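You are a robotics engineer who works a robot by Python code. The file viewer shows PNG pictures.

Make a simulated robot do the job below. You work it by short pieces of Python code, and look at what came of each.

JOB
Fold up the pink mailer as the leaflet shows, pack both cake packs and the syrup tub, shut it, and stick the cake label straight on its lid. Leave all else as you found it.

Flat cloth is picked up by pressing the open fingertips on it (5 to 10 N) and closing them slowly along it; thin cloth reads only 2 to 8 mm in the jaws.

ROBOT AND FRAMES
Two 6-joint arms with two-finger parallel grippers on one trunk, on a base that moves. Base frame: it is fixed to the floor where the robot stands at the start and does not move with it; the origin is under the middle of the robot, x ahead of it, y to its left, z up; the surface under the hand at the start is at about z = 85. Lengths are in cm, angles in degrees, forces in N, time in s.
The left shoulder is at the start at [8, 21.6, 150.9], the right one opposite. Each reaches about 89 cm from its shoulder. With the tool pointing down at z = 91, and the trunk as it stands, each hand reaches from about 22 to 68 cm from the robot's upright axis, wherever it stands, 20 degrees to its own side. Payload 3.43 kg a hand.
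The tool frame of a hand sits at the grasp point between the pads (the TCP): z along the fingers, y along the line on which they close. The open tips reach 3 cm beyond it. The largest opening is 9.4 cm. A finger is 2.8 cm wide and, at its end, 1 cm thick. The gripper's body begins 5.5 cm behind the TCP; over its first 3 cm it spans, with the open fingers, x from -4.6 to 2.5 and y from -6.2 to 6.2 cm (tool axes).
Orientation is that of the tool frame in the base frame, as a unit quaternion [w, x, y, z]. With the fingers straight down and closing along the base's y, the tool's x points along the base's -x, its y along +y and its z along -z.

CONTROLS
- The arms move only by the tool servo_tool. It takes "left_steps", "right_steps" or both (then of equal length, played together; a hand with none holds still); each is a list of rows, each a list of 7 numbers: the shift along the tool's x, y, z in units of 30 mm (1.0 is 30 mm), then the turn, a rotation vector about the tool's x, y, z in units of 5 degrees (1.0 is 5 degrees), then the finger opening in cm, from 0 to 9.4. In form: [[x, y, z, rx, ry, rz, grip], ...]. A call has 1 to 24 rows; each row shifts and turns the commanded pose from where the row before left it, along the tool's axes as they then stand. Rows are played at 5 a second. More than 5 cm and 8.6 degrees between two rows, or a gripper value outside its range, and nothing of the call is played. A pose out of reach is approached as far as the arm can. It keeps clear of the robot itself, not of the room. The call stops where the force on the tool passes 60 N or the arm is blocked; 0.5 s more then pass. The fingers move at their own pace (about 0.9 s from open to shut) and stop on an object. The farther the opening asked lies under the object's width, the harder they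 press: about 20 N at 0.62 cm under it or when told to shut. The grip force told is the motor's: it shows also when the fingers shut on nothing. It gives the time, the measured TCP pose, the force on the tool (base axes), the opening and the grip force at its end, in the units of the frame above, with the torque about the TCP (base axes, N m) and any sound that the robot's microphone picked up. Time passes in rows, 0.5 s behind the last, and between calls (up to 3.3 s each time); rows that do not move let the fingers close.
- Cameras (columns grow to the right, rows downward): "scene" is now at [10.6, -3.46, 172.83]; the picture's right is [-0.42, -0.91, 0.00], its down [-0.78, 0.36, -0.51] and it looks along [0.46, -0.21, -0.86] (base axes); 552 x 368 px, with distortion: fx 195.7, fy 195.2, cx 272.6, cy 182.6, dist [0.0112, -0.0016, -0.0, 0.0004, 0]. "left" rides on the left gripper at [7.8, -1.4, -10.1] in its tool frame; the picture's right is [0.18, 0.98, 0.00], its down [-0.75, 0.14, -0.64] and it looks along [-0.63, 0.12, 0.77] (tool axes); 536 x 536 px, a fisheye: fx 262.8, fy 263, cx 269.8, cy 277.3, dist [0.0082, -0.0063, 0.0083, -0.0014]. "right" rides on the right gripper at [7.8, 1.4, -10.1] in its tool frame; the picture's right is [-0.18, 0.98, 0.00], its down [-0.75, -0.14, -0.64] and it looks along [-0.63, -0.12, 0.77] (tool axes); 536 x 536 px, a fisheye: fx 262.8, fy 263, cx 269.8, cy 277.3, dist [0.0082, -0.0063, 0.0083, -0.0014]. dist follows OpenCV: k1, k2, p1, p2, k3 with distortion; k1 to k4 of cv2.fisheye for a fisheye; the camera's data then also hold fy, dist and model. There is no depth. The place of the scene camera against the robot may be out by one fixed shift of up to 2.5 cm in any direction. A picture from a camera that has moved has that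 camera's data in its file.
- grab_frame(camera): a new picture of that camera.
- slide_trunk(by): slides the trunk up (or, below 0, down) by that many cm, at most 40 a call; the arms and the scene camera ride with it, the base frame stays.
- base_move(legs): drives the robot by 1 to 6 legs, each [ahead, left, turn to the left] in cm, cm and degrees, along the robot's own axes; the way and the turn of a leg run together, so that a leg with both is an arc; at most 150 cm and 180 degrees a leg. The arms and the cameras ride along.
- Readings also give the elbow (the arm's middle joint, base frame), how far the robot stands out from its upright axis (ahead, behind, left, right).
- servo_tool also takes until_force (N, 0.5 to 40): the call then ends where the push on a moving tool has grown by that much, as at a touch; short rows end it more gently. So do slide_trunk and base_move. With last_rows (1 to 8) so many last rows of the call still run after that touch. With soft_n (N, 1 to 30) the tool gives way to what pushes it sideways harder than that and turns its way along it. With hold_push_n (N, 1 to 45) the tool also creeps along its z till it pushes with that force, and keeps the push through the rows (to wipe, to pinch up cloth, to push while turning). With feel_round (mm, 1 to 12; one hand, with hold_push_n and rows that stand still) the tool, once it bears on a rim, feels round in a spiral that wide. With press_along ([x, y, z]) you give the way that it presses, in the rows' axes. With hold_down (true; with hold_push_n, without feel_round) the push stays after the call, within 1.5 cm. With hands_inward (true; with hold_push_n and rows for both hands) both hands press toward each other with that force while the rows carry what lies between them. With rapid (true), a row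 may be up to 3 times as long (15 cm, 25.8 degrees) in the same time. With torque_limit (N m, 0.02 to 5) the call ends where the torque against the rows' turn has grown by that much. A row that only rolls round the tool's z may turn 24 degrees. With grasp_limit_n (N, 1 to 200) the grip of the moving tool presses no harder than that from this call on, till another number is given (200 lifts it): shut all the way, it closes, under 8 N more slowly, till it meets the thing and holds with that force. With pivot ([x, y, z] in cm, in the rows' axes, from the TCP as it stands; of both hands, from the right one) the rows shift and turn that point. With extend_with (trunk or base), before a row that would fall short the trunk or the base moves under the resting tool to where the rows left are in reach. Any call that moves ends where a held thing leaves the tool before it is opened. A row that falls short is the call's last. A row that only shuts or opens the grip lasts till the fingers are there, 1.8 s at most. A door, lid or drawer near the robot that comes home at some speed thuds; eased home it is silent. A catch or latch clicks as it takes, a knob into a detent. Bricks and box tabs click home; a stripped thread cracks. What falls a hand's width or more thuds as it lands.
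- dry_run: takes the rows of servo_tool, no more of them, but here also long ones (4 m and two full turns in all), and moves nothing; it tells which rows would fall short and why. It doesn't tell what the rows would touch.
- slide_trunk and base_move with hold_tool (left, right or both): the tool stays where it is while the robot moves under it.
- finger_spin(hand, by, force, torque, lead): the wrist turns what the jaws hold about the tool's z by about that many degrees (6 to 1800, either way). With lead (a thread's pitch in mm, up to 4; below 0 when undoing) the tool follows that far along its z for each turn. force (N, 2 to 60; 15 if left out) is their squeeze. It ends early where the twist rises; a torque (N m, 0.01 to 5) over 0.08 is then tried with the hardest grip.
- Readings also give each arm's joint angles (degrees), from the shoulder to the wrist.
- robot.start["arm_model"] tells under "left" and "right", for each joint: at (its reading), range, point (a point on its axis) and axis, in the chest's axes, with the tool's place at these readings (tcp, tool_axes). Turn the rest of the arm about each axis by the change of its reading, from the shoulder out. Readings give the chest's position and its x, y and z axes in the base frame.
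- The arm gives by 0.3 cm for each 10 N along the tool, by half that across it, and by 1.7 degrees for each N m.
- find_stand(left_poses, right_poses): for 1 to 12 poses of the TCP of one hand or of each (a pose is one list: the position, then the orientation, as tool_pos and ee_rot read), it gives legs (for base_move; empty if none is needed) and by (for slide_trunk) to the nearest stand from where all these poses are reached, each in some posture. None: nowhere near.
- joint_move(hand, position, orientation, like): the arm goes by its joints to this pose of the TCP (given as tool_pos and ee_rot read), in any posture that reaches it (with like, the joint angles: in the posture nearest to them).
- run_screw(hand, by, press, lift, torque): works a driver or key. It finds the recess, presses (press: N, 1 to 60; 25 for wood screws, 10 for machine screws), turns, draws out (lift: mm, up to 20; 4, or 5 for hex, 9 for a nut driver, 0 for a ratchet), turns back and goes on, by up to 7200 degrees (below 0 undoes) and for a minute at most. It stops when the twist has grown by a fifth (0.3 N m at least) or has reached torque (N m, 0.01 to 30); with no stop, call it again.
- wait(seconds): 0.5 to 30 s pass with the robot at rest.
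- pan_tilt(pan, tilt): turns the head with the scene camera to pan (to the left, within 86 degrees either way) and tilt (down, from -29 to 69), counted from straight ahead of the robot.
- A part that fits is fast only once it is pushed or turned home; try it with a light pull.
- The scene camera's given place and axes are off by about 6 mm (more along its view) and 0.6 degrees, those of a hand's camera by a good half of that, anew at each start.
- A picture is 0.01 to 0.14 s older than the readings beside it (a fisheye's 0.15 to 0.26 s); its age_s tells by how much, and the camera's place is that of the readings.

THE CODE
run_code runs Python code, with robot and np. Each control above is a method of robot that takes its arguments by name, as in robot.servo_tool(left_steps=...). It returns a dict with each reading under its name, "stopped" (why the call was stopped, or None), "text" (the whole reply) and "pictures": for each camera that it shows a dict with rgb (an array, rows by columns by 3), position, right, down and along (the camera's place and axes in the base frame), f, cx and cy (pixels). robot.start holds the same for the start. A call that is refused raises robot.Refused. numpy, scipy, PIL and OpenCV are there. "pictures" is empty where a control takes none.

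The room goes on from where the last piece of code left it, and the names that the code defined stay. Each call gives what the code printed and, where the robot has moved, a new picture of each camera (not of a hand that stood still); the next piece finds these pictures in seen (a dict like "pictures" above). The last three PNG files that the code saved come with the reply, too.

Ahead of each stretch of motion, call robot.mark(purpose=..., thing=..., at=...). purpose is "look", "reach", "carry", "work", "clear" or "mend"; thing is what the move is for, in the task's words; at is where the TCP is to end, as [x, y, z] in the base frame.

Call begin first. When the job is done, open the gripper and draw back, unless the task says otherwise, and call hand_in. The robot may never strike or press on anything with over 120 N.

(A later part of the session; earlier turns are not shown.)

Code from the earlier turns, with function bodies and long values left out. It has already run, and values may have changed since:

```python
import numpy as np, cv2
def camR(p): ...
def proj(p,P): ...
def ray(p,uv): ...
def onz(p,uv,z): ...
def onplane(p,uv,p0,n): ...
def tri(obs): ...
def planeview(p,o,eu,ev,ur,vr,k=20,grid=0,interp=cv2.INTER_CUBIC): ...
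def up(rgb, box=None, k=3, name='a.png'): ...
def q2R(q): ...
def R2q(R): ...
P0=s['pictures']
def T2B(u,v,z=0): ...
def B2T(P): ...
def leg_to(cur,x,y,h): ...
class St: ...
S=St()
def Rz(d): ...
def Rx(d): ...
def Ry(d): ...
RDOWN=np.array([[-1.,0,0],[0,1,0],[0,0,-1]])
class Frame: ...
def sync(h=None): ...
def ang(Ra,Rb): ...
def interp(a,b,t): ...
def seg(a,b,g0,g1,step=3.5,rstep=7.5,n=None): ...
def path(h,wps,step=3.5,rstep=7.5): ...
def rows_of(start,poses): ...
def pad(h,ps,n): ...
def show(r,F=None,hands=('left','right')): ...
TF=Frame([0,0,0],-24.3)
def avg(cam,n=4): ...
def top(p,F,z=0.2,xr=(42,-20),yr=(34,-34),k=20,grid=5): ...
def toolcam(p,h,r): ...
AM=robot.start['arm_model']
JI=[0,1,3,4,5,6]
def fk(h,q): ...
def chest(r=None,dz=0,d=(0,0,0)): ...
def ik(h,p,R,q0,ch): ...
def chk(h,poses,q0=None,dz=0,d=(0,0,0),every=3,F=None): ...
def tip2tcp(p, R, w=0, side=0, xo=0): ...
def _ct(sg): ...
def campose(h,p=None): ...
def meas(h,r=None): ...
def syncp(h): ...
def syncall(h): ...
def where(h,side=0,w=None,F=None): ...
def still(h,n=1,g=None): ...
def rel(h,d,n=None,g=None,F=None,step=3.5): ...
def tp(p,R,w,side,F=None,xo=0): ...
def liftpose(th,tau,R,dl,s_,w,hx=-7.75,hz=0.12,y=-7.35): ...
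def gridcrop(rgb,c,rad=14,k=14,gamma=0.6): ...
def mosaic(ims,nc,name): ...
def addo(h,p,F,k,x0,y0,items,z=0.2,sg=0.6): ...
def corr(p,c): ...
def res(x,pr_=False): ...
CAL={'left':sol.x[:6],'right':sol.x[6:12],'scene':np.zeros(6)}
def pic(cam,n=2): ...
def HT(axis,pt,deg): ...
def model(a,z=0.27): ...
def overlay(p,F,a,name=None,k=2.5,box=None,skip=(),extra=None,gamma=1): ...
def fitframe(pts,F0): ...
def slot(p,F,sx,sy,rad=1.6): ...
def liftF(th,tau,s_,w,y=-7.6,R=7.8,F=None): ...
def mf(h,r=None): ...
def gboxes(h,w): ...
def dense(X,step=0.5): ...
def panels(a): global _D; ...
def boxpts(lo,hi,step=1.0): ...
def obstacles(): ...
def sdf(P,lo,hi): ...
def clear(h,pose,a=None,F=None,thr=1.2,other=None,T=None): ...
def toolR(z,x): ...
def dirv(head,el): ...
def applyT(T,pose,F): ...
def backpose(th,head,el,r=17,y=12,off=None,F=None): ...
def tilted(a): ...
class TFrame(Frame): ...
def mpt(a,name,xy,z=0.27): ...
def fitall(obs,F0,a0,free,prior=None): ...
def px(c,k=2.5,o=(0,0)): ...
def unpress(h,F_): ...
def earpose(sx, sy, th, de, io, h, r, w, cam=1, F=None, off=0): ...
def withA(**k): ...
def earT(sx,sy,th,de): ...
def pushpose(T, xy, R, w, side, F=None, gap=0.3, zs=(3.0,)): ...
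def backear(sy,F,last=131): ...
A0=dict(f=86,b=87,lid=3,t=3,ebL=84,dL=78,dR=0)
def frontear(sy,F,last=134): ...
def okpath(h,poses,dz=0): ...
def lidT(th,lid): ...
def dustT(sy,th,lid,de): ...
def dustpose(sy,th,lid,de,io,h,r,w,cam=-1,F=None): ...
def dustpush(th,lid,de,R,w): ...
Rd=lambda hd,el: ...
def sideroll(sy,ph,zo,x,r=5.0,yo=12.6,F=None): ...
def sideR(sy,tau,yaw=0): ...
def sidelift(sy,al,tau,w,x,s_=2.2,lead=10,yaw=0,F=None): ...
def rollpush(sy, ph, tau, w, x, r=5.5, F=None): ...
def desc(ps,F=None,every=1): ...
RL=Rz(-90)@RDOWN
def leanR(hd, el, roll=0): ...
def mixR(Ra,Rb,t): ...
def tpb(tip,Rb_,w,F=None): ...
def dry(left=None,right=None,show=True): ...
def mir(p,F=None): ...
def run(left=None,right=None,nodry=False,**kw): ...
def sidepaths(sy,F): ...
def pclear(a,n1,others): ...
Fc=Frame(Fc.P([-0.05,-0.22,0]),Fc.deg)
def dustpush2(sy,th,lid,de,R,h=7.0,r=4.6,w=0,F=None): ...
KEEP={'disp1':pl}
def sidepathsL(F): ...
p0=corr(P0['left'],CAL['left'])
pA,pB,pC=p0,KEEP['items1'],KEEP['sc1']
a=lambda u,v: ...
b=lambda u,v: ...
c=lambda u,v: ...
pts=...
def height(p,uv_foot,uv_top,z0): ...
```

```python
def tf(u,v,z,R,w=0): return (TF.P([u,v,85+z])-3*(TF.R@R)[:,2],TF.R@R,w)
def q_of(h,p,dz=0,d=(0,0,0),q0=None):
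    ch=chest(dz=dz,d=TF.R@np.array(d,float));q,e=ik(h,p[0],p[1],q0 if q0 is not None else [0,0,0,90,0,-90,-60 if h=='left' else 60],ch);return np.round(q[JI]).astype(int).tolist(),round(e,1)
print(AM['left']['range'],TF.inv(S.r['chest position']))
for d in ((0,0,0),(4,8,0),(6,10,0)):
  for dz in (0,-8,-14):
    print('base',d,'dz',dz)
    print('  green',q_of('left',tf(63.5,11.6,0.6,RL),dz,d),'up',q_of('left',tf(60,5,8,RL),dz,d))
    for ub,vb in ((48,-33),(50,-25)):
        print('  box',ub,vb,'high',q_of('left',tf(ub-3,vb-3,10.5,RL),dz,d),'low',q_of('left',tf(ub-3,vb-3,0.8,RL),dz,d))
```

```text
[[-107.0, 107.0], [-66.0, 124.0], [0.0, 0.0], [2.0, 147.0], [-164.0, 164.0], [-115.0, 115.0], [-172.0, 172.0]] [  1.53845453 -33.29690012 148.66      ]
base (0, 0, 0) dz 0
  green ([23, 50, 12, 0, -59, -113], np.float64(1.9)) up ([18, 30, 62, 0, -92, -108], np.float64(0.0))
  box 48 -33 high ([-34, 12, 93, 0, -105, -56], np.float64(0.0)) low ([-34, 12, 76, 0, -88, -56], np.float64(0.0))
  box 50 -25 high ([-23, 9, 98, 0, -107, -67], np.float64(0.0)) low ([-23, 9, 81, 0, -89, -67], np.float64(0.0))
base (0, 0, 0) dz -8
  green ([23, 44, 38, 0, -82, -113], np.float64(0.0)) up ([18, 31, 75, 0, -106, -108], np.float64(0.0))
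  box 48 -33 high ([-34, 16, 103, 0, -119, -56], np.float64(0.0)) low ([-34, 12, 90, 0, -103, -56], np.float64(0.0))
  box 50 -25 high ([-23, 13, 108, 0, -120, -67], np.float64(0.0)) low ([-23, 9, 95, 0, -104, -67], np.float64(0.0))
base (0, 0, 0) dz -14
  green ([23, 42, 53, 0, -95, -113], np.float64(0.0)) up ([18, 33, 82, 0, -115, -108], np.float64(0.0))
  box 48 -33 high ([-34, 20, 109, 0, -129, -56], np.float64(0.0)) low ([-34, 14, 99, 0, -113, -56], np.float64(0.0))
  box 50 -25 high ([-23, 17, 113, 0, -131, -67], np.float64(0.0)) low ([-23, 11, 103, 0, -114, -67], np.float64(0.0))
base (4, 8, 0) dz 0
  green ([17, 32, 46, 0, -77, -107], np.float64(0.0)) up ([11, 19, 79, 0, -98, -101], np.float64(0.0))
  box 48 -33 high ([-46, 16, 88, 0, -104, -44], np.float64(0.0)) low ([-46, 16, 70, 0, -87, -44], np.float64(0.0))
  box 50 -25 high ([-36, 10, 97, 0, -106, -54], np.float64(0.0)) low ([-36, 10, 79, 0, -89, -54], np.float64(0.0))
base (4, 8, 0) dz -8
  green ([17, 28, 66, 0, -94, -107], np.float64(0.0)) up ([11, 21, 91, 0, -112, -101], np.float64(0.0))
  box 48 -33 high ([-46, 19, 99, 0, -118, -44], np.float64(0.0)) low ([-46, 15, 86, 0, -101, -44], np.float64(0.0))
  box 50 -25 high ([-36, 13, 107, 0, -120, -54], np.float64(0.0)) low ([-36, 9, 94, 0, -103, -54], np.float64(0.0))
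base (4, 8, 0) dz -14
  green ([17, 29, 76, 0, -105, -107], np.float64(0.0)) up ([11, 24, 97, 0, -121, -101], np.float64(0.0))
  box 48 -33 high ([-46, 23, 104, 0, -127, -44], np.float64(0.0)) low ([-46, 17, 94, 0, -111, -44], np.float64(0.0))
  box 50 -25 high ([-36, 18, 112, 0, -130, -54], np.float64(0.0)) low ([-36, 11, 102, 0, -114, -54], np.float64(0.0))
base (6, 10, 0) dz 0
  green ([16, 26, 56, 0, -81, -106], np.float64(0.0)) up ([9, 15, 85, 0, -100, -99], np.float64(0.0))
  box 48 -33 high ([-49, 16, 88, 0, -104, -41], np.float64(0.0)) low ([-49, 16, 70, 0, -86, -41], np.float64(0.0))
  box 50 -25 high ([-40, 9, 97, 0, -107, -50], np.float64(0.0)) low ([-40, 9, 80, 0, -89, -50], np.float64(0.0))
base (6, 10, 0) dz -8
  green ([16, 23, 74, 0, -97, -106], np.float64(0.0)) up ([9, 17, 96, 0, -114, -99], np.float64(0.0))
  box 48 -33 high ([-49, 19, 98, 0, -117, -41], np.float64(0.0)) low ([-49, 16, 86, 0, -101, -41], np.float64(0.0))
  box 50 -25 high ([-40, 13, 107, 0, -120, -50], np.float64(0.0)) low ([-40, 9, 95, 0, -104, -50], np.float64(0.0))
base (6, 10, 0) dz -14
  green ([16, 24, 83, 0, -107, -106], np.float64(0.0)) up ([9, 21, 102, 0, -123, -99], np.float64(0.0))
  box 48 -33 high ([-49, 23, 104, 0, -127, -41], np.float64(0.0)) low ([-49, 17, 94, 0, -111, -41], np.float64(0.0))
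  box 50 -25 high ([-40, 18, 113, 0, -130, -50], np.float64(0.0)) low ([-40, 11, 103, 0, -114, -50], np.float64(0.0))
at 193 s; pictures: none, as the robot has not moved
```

```python
def boxF(u,v,yaw=0): return Frame(TF.P([u,v,85]),TF.deg+yaw)
def dustseq(sy,F,io=22,h=9,r=4.3,th=86,w=0):
    L=[(0,de) for de in (0,15,30,45,60,75,92)]+[(g,92) for g in (12,24,36,46,54)]
    return [(g,de,dustpose(sy,th,g,de,io,h,r,w,-1,F)) for g,de in L]
for u in (49,53,57):
    F_=boxF(u,-33.3);print('u',u)
    D=dustseq(1,F_);q=chk('left',[x[2] for x in D],q0=[10,20,0,80,20,-100,-90],every=3,F=F_)
    t=dry(left=[tf(u,-12,20,RDOWN),tf(u+5,-12,22,RL)]+[x[2] for x in D])
for g,de,p in D: print(g,de,clear('left',p,withA(oL=90,iL=180,ebL=90,efL=90,lid=g,dL=de,dR=de),F_,1.5))
```

```text
u 49
0 [   3.   25.   83.   23. -112.  -84.] e0.00 mg3 dq12 elb [-21.  23.  32.] wr [10. 24. 39.] 
3 [  -2.   11.  105.   15. -103.  -38.] e0.00 mg12 dq16 elb [-29.  21.  29.] wr [ 1. 20. 39.] 
6 [ -16.    8.  110.   -6. -100.   16.] e0.00 mg15 dq20 elb [-31.  19.  28.] wr [-3. 11. 40.] 
9 [-28. -20. 114. -31. -49.  41.] e0.00 mg33 dq18 elb [-47.  26.  28.] wr [-19.  11.  27.] 
11 [-35. -23.  99. -78. -34.  89.] e0.00 mg43 dq26 elb [-48.  28.  29.] wr [-24.  11.  18.] BAD
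left hand would fall short: row 1, 2, 3 (row 1: joint 5 at its end (1 is at the shoulder); short by 6.9 cm and 0.0 degrees; another posture of the arm reaches the last pose; with extend_with the robot looks for a place from which the rows are in reach)
u 53
0 [   3.   32.   72.   23. -107.  -86.] e0.00 mg8 dq12 elb [-21.  23.  35.] wr [10. 24. 39.] 
3 [  -1.   17.   96.   15. -101.  -38.] e0.00 mg14 dq16 elb [-29.  21.  30.] wr [ 1. 20. 39.] 
6 [-15.  14. 102.  -5. -98.  15.] e0.00 mg17 dq20 elb [-32.  18.  29.] wr [-3. 11. 40.] 
9 [-24. -14. 110. -27. -48.  36.] e0.00 mg37 dq19 elb [-48.  24.  28.] wr [-19.  11.  27.] 
11 [-29. -18.  96. -75. -29.  84.] e0.00 mg48 dq28 elb [-50.  25.  28.] wr [-24.  11.  18.] BAD
left hand would fall short: row 1, 2, 3 (row 1: joint 5 at its end (1 is at the shoulder); short by 6.3 cm and 0.0 degrees; another posture of the arm reaches the last pose; with extend_with the robot looks for a place from which the rows are in reach)
u 57
0 [   3.   40.   58.   22. -102.  -88.] e0.00 mg13 dq22 elb [-21.  23.  38.] wr [10. 24. 39.] 
3 [ -1.  23.  87.  15. -98. -39.] e0.00 mg17 dq16 elb [-30.  21.  32.] wr [ 1. 20. 39.] 
6 [-14.  19.  93.  -5. -96.  14.] e0.00 mg19 dq20 elb [-32.  18.  31.] wr [-3. 11. 40.] 
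9 [-21.  -8. 105. -24. -47.  32.] e0.00 mg42 dq19 elb [-49.  22.  27.] wr [-19.  11.  27.] 
11 [-25. -13.  92. -71. -25.  79.] e0.00 mg53 dq29 elb [-51.  23.  28.] wr [-24.  11.  18.] BAD
left hand would fall short: row 1, 2 (row 1: joint 5 at its end (1 is at the shoulder); short by 4.2 cm and 0.0 degrees; another posture of the arm reaches the last pose; with extend_with the robot looks for a place from which the rows are in reach)
0 0 ['dL:f- -0.2']
0 15 ['dL:f- -0.2']
0 30 ['dL:f+ -0.2']
0 45 ['dL:f- -0.2']
0 60 ['dL:f- -0.2']
0 75 ['dL:f+ -0.2']
0 92 ['dL:f-u -0.2']
12 92 ['dL:f-u -0.2']
24 92 ['dL:f- -0.2']
36 92 ['dL:f- -0.2']
46 92 ['dL:f- -0.2']
54 92 ['oL:f+ 1.0', 'rL:f+ 1.0', 'iL:f+ 1.0', 'dL:f- -0.2']
at 193 s; pictures: scene
```

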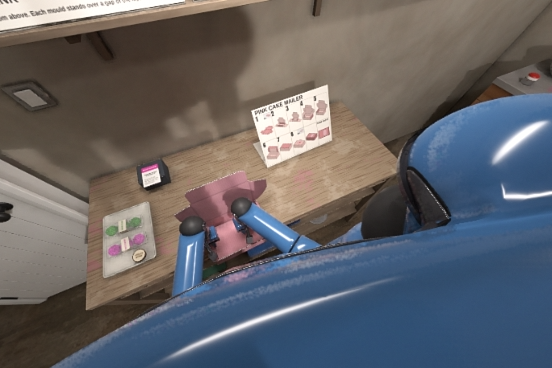

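```python
A0.update(oL=89.5,iL=179.5,ebL=90,efL=90)
pr=pic('right',2);pl=pic('left',2)
SH=np.array([16.0,0,0]);Fn=Frame(Fc.P(SH),Fc.deg);print(TF.inv(Fn.o))
park=dustpose(-1,86,0,0,22,9.5,11.5,4,-1,Fn)
desc([park],Fn)
sv=dict(S.cmd)
unpress('right',33)
pL_=campose('left');S.cmd['left']=(Fc.P([-0.1,12.38,5.25]),S.cmd['left'][1]);print(Fc.inv(sv['left'][0]));S.cmd['left']=sv['left']
R2=path('right',[tp([0.3,-4.8,3],RDOWN,4,0,Fc),tp([0.3,-6.5,10.5],Rz(8)@RDOWN,4,0,Fc),tp([1.5,-15,13],Rz(25)@Rx(8)@RDOWN,4,0,Fc)])
L2=path('left',[tp([0,12.15,1.85],sideR(1,0),0,0,Fc)+(2,)])
for i,p in enumerate(R2): print(i,clear('right',p,A0,Fc,1.5,other=L2[-1]))
q=chk('right',R2);t=dry(left=L2,right=R2)
a0=R2[-1];R3=seg(a0[:2],tp([8,-22,16],Rz(55)@Rx(15)@RDOWN,4,0,Fc)[:2],4,4,3)
R3+=seg(R3[-1][:2],park[:2],4,4,3)
q=chk('right',R3,q0=q,F=Fc);print(len(R3))
for i,p in enumerate(R3):
    Fi=Frame(Fc.P(SH*(i+1)/len(R3)),Fc.deg);print(i,clear('right',p,A0,Fi,2.5))
t=dry(right=R2+R3)
```

```text
[ 54.67034169 -33.55079557  85.        ]
0 tip [  9.  -22.7  17.5] z [-0.06  0.37 -0.92] x [-0.03 -0.93 -0.37] w 4
[-0.1        12.331938    5.19922783]
0 ['table:f+ 0.9', 'base:f+ 0.6', 'rR:body 1.3', 'iR:body 1.3']
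1 []
2 []
3 []
4 []
5 []
6 ['dR:body 1.2']
7 ['dR:body 1.0']
0 [-29.  -3.  94.   0. -91.  28.] e0.00 mg24 dq1 elb [-28. -20.  27.] wr [ 0. -5. 24.] 
3 [ -27.   -3.  108.    0. -104.   21.] e0.00 mg11 dq5 elb [-28. -20.  27.] wr [ 0. -6. 32.] 
6 [ -12.   -4.  116.    6. -113.   -6.] e0.00 mg2 dq11 elb [-28. -20.  27.] wr [  2. -14.  36.] 
7 [  -5.   -3.  116.    8. -116.  -17.] e0.00 mg-1 dq11 elb [-28. -20.  27.] wr [  3. -18.  36.] BAD
every row is in reach
0 [  -3.    0.  113.    9. -118.  -26.] e0.00 mg-3 dq8 elb [-26. -20.  27.] wr [  5. -20.  37.] BAD
1 [   0.    4.  110.   10. -121.  -34.] e0.00 mg-6 dq8 elb [-24. -21.  28.] wr [  7. -21.  37.] BAD
2 [   2.    7.  107.   10. -123.  -42.] e0.00 mg-8 dq8 elb [-22. -21.  28.] wr [  9. -23.  38.] BAD
3 [   4.   10.  104.    9. -125.  -49.] e0.00 mg-10 dq8 elb [-19. -21.  29.] wr [ 11. -24.  38.] BAD
4 [   6.   14.  100.    9. -127.  -57.] e0.00 mg-12 dq8 elb [-17. -22.  29.] wr [ 13. -25.  39.] BAD
5 [   6.   17.   95.   11. -124.  -63.] e0.00 mg-9 dq6 elb [-15. -22.  30.] wr [ 15. -26.  39.] BAD
6 [   7.   21.   90.   13. -121.  -69.] e0.00 mg-6 dq6 elb [-13. -23.  31.] wr [ 17. -27.  39.] BAD
7 [   8.   24.   85.   15. -118.  -75.] e0.00 mg-3 dq6 elb [-11. -23.  32.] wr [ 19. -28.  39.] BAD
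8 [   9.   28.   78.   17. -115.  -81.] e0.00 mg0 dq6 elb [ -9. -24.  34.] wr [ 22. -29.  39.] BAD
9 [   9.   33.   71.   20. -111.  -88.] e0.00 mg4 dq7 elb [ -7. -25.  35.] wr [ 24. -30.  39.] 
10 [  10.   38.   62.   22. -107.  -95.] e0.00 mg8 dq9 elb [ -5. -25.  37.] wr [ 27. -31.  39.] 
11
0 ['dR:body 1.4']
1 ['dR:body 2.0']
2 []
3 []
4 []
5 []
6 []
7 []
8 []
9 []
10 []
right hand would fall short: row 9, 10, 11, 12, 13 (row 9: joint 5 at its end (1 is at the shoulder); short by 2.1 cm and 6.0 degrees; another posture of the arm reaches the last pose; with extend_with the robot looks for a place from which the rows are in reach)
at 193 s; pictures: scene
```

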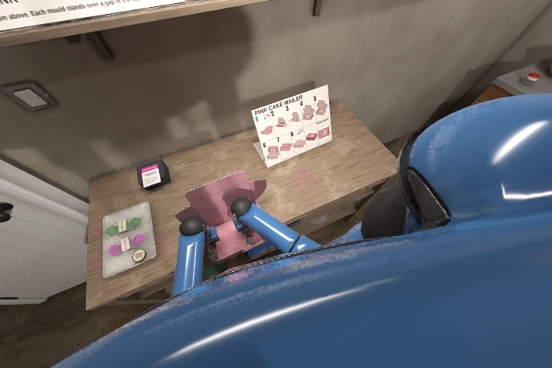

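```python
R2=path('right',[tp([0.3,-4.8,3],Ry(-2)@RDOWN,4,0,Fc),tp([0.3,-6.2,10.2],Rz(4)@Ry(-12)@RDOWN,4,0,Fc),tp([1,-14.5,11.5],leanR(18,70),4,0,Fc)])
for i,p in enumerate(R2): print(i,clear('right',p,A0,Fc,1.5,other=L2[-1]))
q=chk('right',R2)
park=tp([8,-24,16.5],leanR(72,62),4,0,Fn)
mid=tp([10,-21,13.5],leanR(42,62),4,0,Fc)
R3=seg(R2[-1][:2],mid[:2],4,4,n=5)+seg(mid[:2],park[:2],4,4,n=6)
q=chk('right',R3,q0=q,F=Fc);print(len(R3))
for i,p in enumerate(R3):
    Fi=Frame(Fc.P(SH*(i+1)/len(R3)),Fc.deg);print(i,clear('right',p,A0,Fi,2.5))
t=dry(right=R2+R3)
chk('right',[park],q0=q,dz=-3.5)
```

```text
0 ['table:f+ 0.9', 'base:f+ 0.6', 'rR:body 1.3', 'iR:body 1.3']
1 []
2 []
3 []
4 []
5 []
6 []
7 []
0 [-29.  -3.  95.  -0. -91.  28.] e0.00 mg24 dq2 elb [-28. -20.  27.] wr [-0. -5. 24.] 
3 [-30.  -8. 112.  -4. -96.  26.] e0.00 mg19 dq6 elb [-31. -21.  27.] wr [-3. -6. 31.] 
6 [-18. -17. 123.  -1. -89.   3.] e0.00 mg24 dq11 elb [-36. -22.  28.] wr [ -6. -13.  33.] 
7 [-10. -19. 125.   3. -87.  -9.] e0.00 mg22 dq12 elb [-38. -22.  28.] wr [ -7. -17.  34.] 
0 [ -4. -17. 124.   7. -87. -19.] e0.00 mg23 dq10 elb [-37. -21.  28.] wr [ -5. -19.  34.] 
3 [ 10.  -8. 117.  19. -91. -44.] e0.00 mg24 dq8 elb [-31. -20.  27.] wr [ -0. -26.  34.] 
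6 [ 14.   6. 103.  26. -97. -61.] e0.00 mg18 dq5 elb [-22. -22.  28.] wr [  8. -31.  35.] 
9 [  15.   22.   84.   28. -101.  -76.] e0.00 mg14 dq7 elb [-13. -25.  32.] wr [ 17. -34.  37.] 
10 [  15.   28.   75.   29. -101.  -82.] e0.00 mg14 dq8 elb [-10. -26.  33.] wr [ 21. -34.  37.] 
11
0 []
1 []
2 []
3 []
4 []
5 []
6 []
7 []
8 []
9 []
10 []
every row is in reach
0 [  15.   29.   80.   29. -106.  -79.] e0.00 mg9 dq5 elb [ -9. -26.  30.] wr [ 21. -34.  37.]
at 193 s; pictures: scene
```

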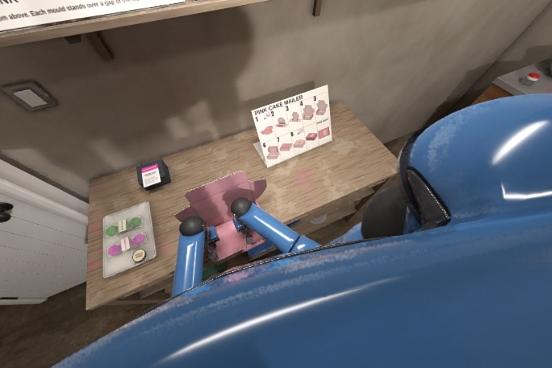

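```python
robot.mark(purpose='clear',thing='pink mailer (let go of floor)',at=[float(x) for x in R2[-1][0]])
r=run(left=L2,right=R2+[R2[-1]])
fz=mf('left')[2];print(mf('left'),where('left'))
if abs(fz)<12:
    dzc=float(np.clip((fz-1.0)*0.03,-0.3,0.3))
    L3=path('left',[(S.cmd['left'][0]+Fc.R@SH+[0,0,dzc],S.cmd['left'][1],0,11)])
    for i in range(11): L3[i]=(L3[i][0]+[0,0,dzc*(1-(i+1)/11)],)+L3[i][1:]
    robot.mark(purpose='carry',thing='pink mailer (fully onto the table)',at=[float(x) for x in L3[-1][0]])
    r=run(left=L3+[L3[-1]]*2,right=R3)
    print(mf('left'),where('left'))
ps=pic('scene');pl=pic('left');pr=pic('right')
overlay(ps,Fn,A0,'a.png',k=7,box=(140,110,300,265));overlay(pl,Fn,A0,'b.png',k=2);overlay(pr,Fn,A0,'c.png',k=2)
```

```text
t 194.9 stopped: None
  left pos [ 0.37 12.16  4.95] z [-0.01  0.   -1.  ] y [0. 1. 0.] F [0.2 1.3 4.7] M [-0.04  0.15 -0.08] w 1.3 gf 20.1 err [0.37 0.01 0.1 ] 0.5 q [-18.9, -7.7, 0.0, 101.1, -0.1, -94.0, 20.0]
  right pos [  0.13 -14.96  14.43] z [ 0.32  0.11 -0.94] y [-0.31  0.95  0.  ] F [-0.1 -0.3 -0.5] M [-0.03 -0.    0.  ] w 3.94 gf 0.2 err [ 0.1  -0.14  0.11] 0.4 q [-9.6, -19.1, 0.0, 125.6, 3.5, -87.1, -9.5]
  > left joints allow a turn about the tool's z of: [190.0, -150.0]
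  > right joints allow a turn about the tool's z of: [180.0, -160.0]
[0.21 1.29 4.7 ] [ 0.34 12.3   1.99]
t 197.7 stopped: None
  left pos [16.59 12.33  5.06] z [-0.01  0.   -1.  ] y [0. 1. 0.] F [-0.6 -0.6  2.2] M [-0.09 -0.19 -0.09] w 1.3 gf 19.9 err [0.59 0.18 0.1 ] 0.5 q [-11.8, 18.0, 0.0, 69.9, 0.0, -88.5, 12.8]
  right pos [ 23.73 -25.34  19.14] z [ 0.14  0.45 -0.88] y [-0.95  0.31  0.01] F [-0.2 -0.2 -0.1] M [-0.01 -0.04  0.03] w 3.94 gf 0.2 err [ 0.16 -0.   -0.01] 0.6 q [14.6, 28.2, 0.0, 75.2, 28.7, -101.3, -81.6]
  > left joints allow a turn about the tool's z of: [180.0, -160.0]
  > right joints allow a turn about the tool's z of: [250.0, -90.0]
[-0.37 -0.61  4.05] [16.57 12.3   1.98]
at 198 s; pictures: scene, right, left, a.png, b.png, c.png
```

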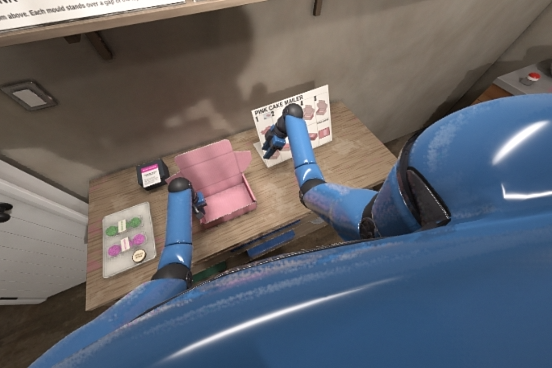

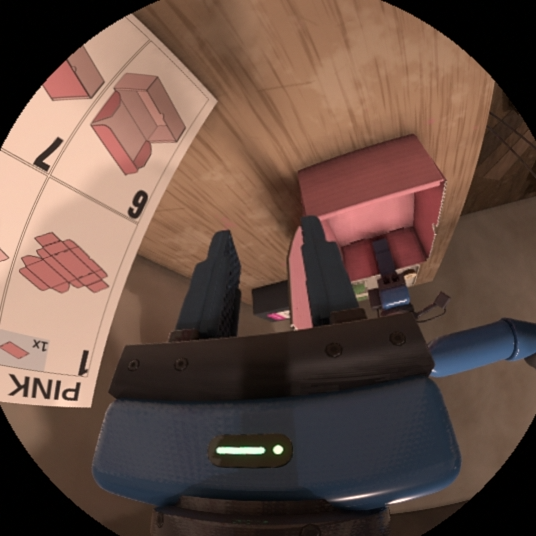

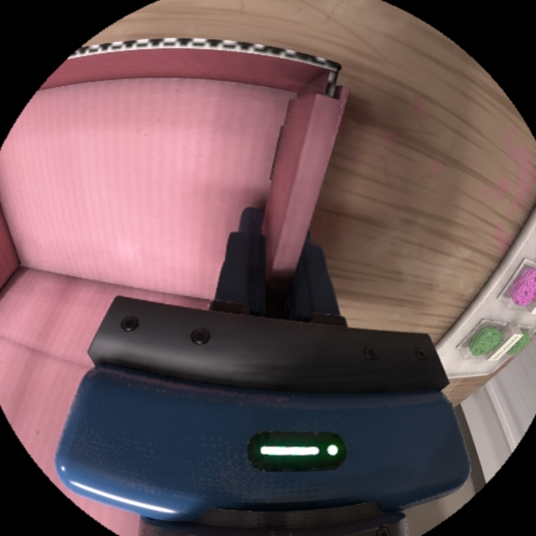

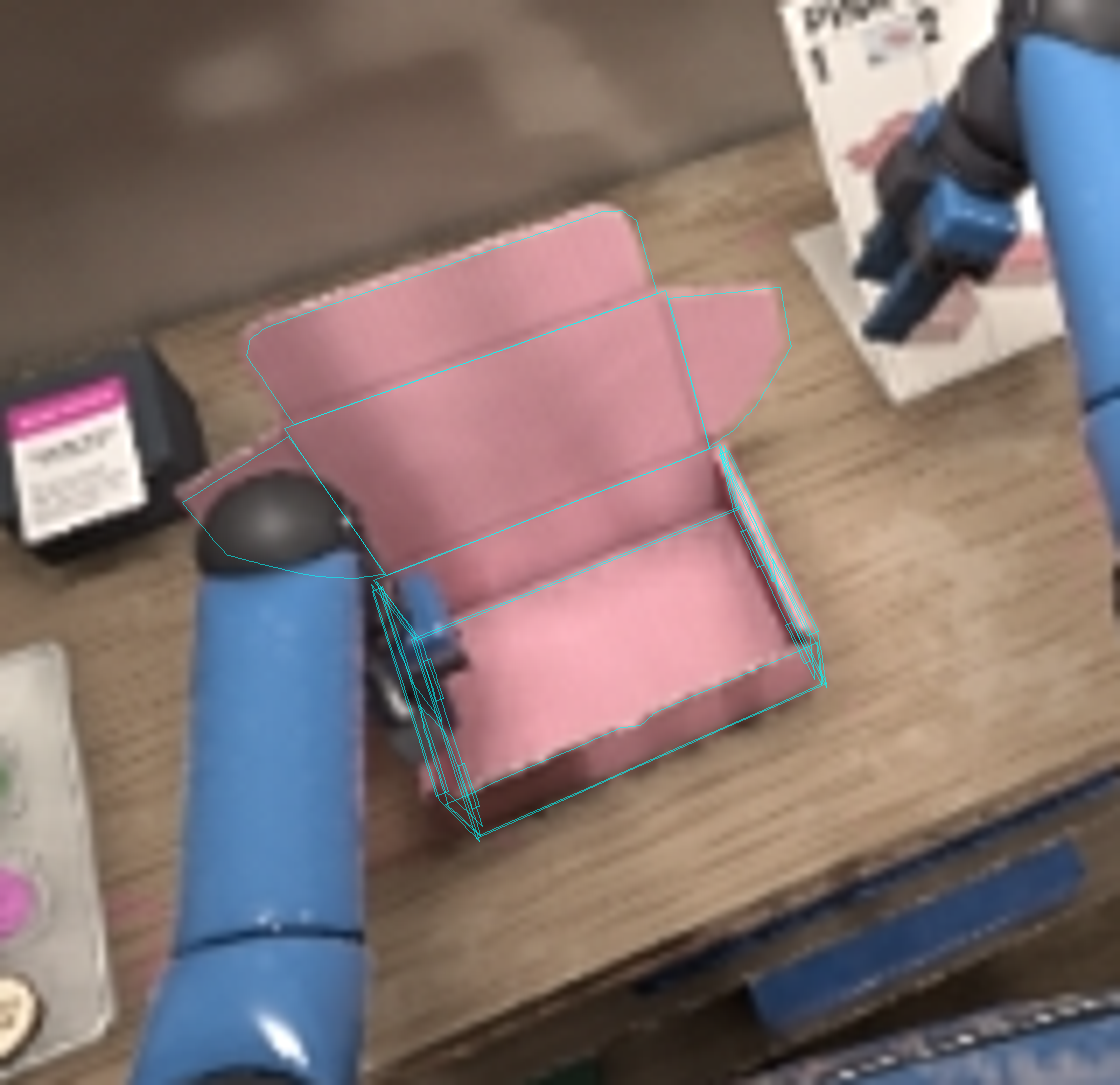

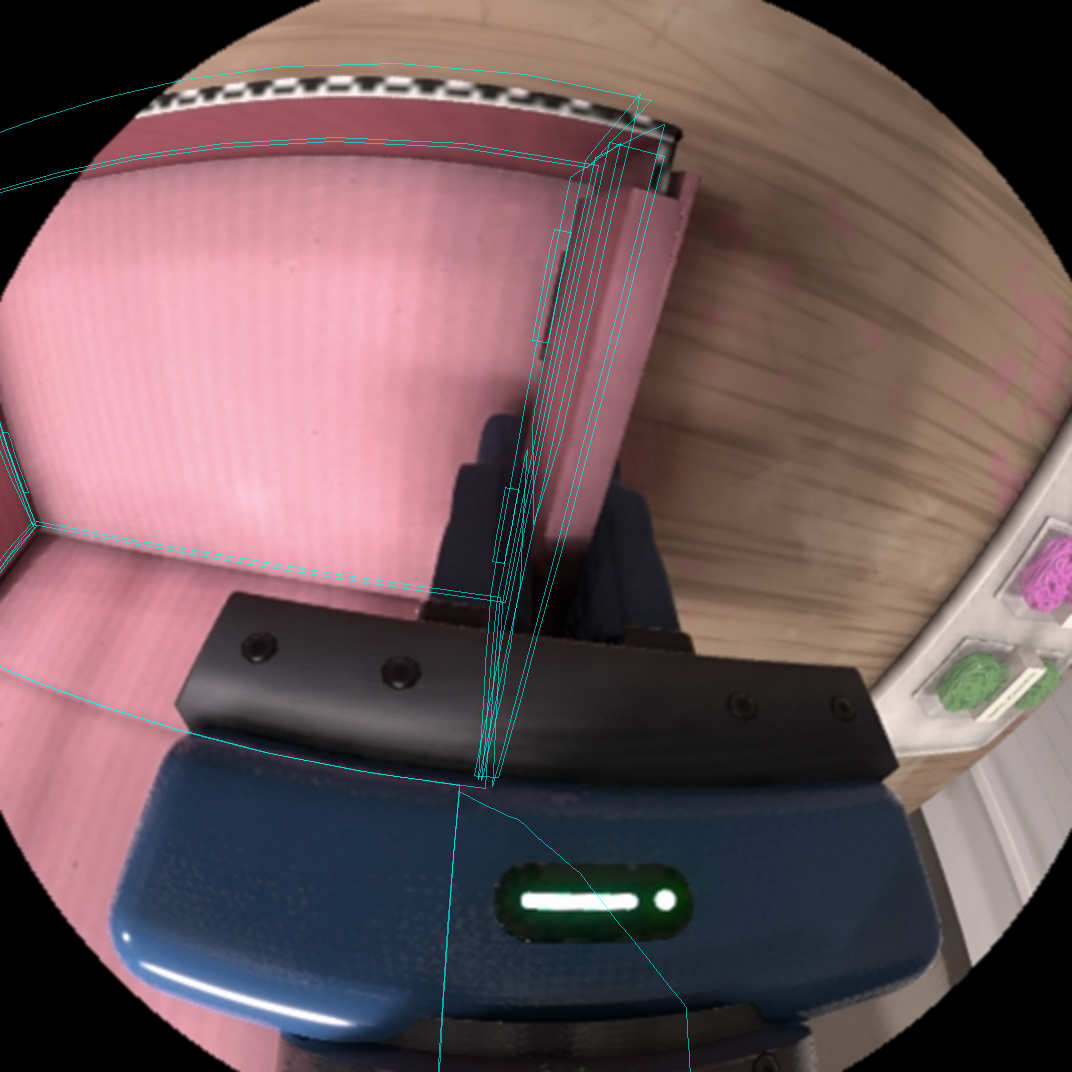

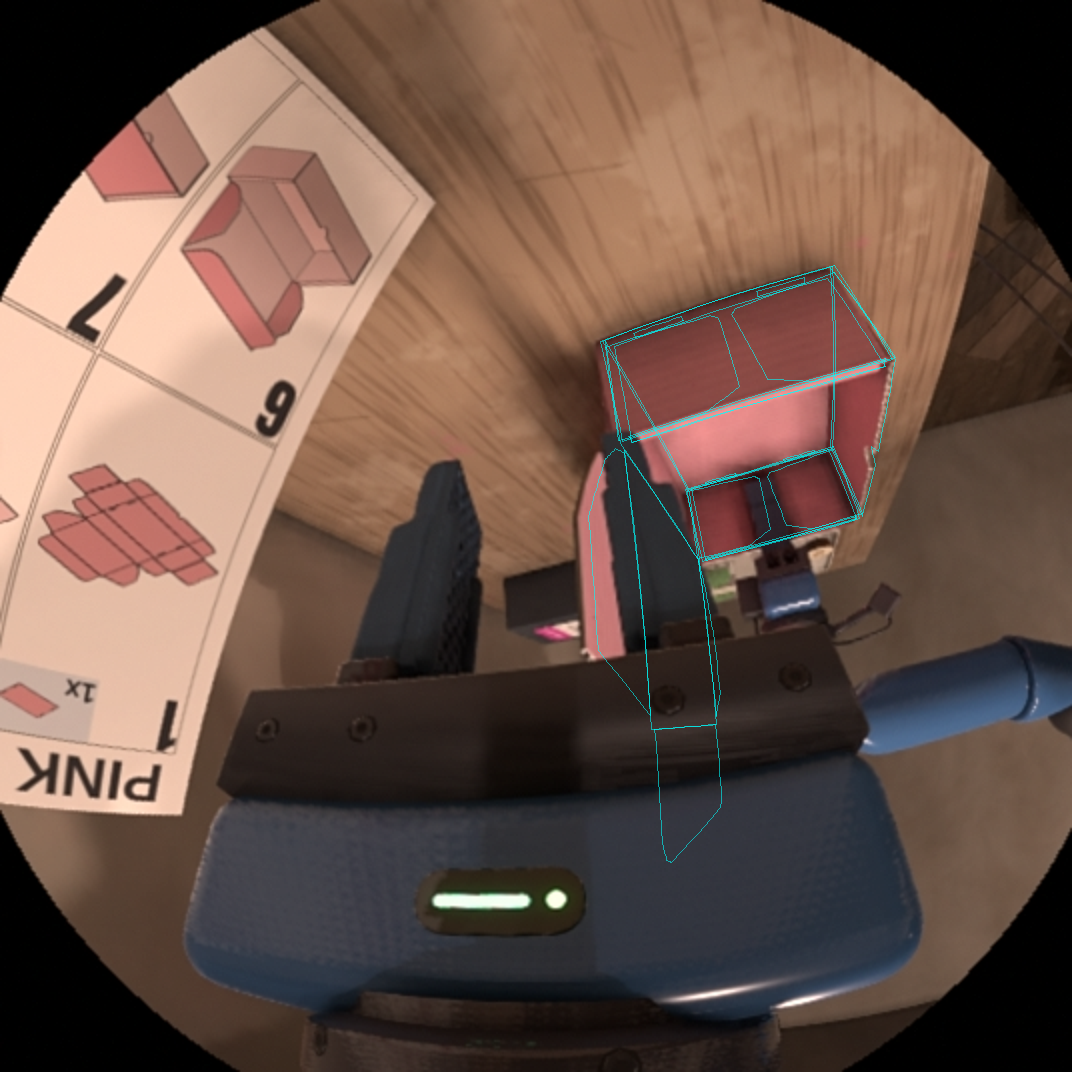

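```python
KEEP['items3']=pic('left',4)
Fc=Frame(Fn.P([0.45,0.25,0]),Fn.deg);S.F=Fc
syncp('left');print(where('left'))
Rv=sideR(1,0)
P_=path('left',[tp([0.1,12.05,2.1],Rv,3.2,0,Fc)+(2,),tp([0.1,12.0,9.3],Rv,3.2,0,Fc),tp([0.1,14.0,9.2],Rv,3.2,0,Fc)+(1,)])
robot.mark(purpose='work',thing='pink mailer (click left tabs home)',at=[float(x) for x in tp([0.1,14,8.1],Rv,3.2,0,Fc)[0]])
r=run(left=P_+[P_[-1]],quiet=True)
print(where('left',-1))
pl=pic('left',3);overlay(pl,Fc,A0,'b.png',k=2)
```

```text
[ 0.12 12.05  1.98]
[-0.21 12.26  9.08]
at 201 s; pictures: scene, left, b.png
```

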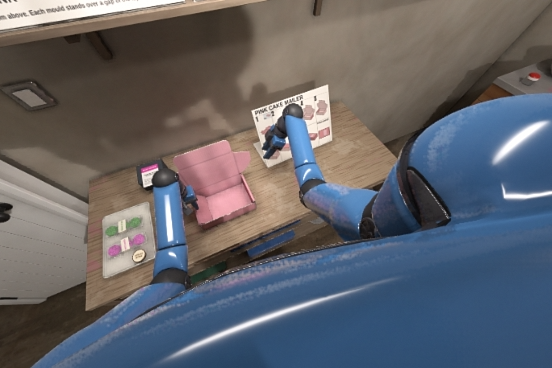

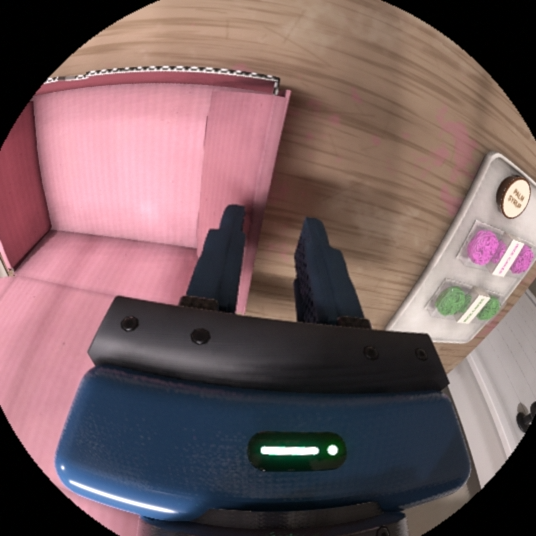

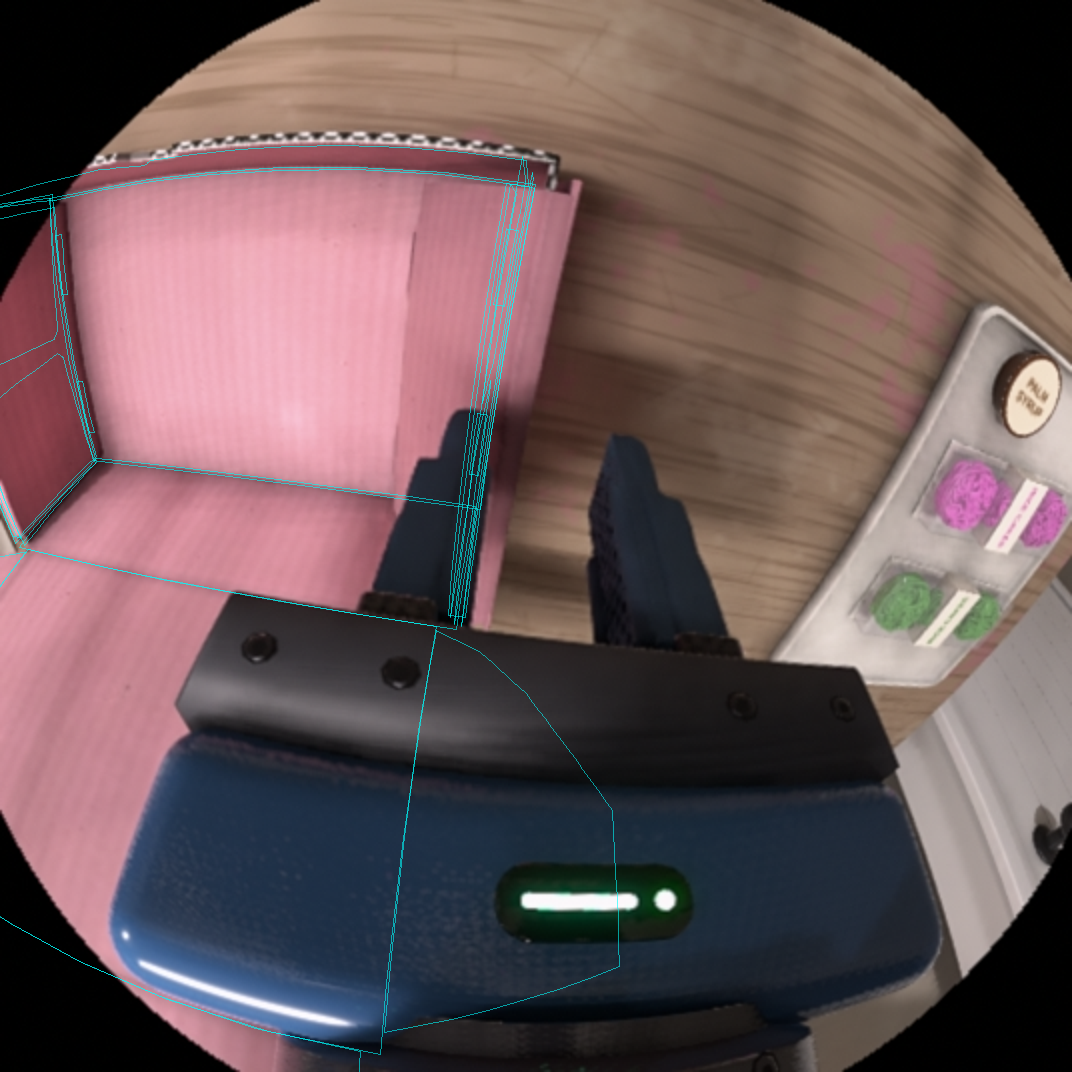

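```python
KEEP['items4']=pl
ps=pic('scene',4);pr=pic('right',3)
print(mf('left'),S.r['text'].split('\n')[-3:])
up(pl['rgb'],box=(0,50,320,330),k=4,name='b.png')
overlay(pr,Fc,A0,'c.png',k=6,box=(280,120,460,300))
overlay(ps,Fc,A0,'a.png',k=10,box=(170,140,270,240))
```

```text
[-1.13  0.6   0.2 ] ['chest position: [-12.02, -31.04, 148.64]', 'chest axes: [[0.9101, -0.4143, -0.0002], [0.4143, 0.9101, 0.0002], [0.0001, -0.0002, 1.0]]', 'head pan, tilt: [-24.5, 59.3]']
at 201 s; pictures: b.png, c.png, a.png
```

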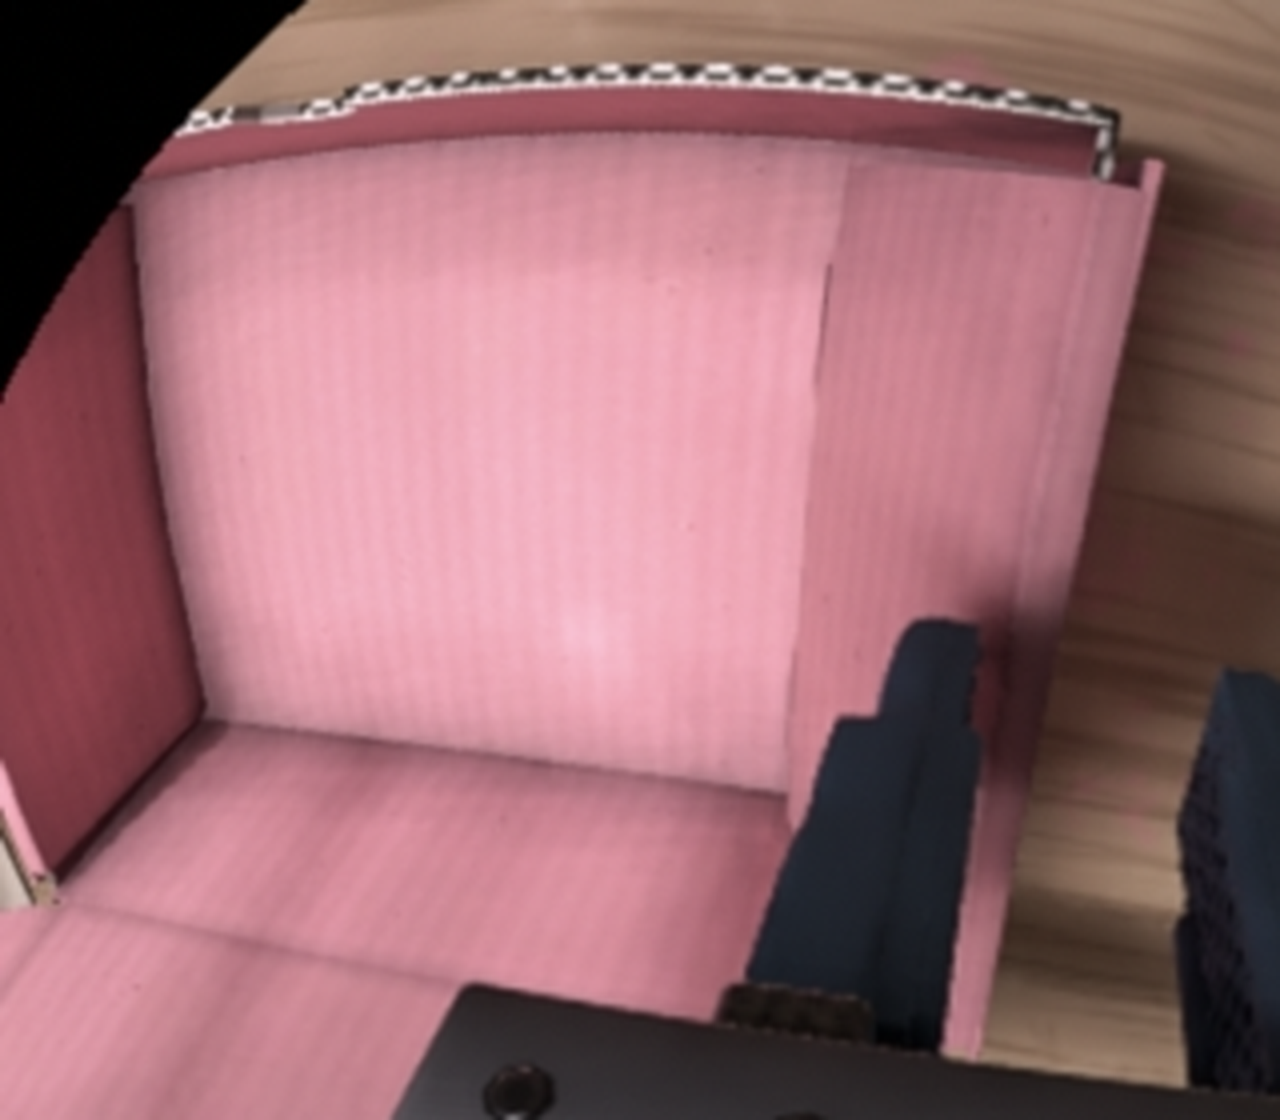

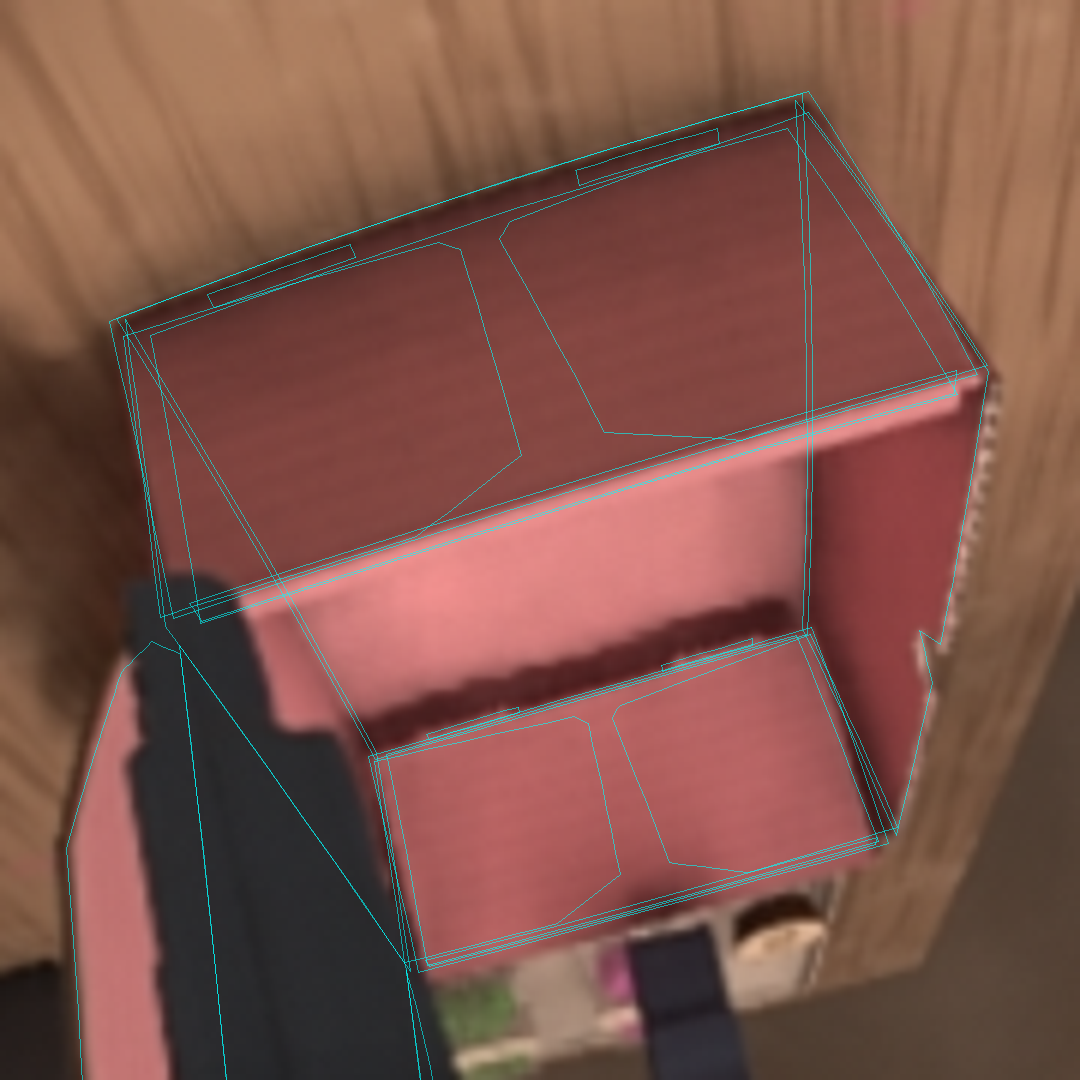

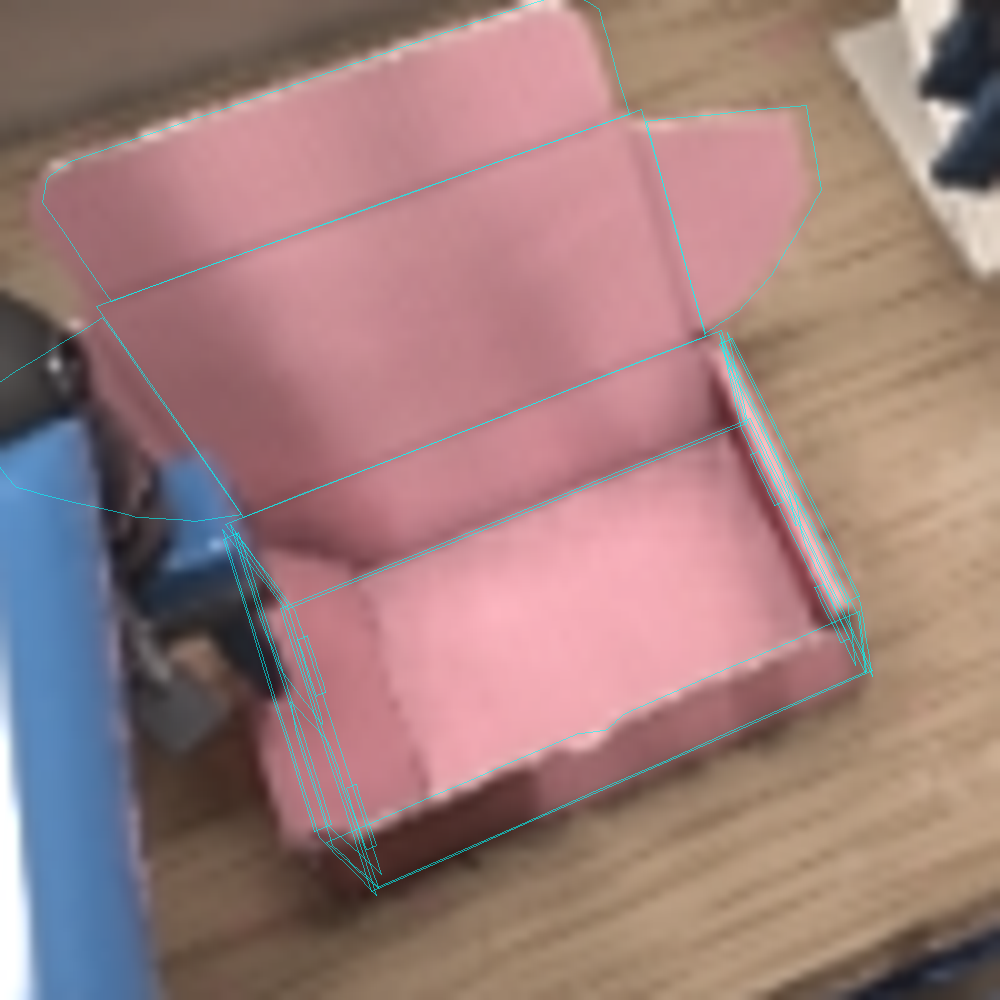

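```python
L4=lambda u,v:px((u,v),4,(0,50));R6=lambda u,v:px((u,v),6,(280,120))
obs=[(pl,L4(205,712),'base',(7.65,-11.5),0.3),(pl,L4(133,207),'base',(-7.3,-11.5),0.35),(pl,L4(1117,112),'f',(-15.6,12.1),0.0),
(pl,L4(1160,163),'oL',(-8,20.1),0.0),(pl,L4(848,163),'iL',(-7.3,28.35),0.0),(pl,L4(790,815),'iL',(7.3,28.35),0.0),(pl,L4(1093,182),'iL',(-7.6,20.8),0.0),
(pr,R6(1000,378),'f',(-15.6,-12.0),0.0),(pr,R6(805,112),'oR',(-8,-12.25),0.0),(pr,R6(122,335),'oR',(8,-12.25),0.0),(pl,L4(45,895),'b',(15.7,-12.0),0.3)]
a1,F1,_=fitall(obs,Fc,withA(oL=85,iL=145,rL=75),['x','y','yaw','oL','iL','f'])
a1['rL']=a1['iL']/2
overlay(pl,F1,a1,'b.png',k=3,box=(0,50,330,330));print(model(a1,0.15)['iL'].round(2),where('left',-1,F=F1))
```

```text
{'x': -0.06, 'y': 0.56, 'yaw': -0.28, 'oL': 86.55, 'iL': 149.69, 'f': 85.57} res [1.5, 1.4, -0.8, -0.4, 0.1, 0.0, 1.7, 0.2, -0.1, 0.5, 0.4, 1.6, -1.8, -0.8, 0.4, 1.0, 1.7, -1.5, -0.5, -1.2, 0.4, -0.5]
[[-7.6  12.01  8.26]
 [-7.3   7.82  1.98]
 [ 7.3   7.82  1.98]
 [ 7.6  12.01  8.26]] [-0.2  11.7   9.08]
at 201 s; pictures: b.png
```

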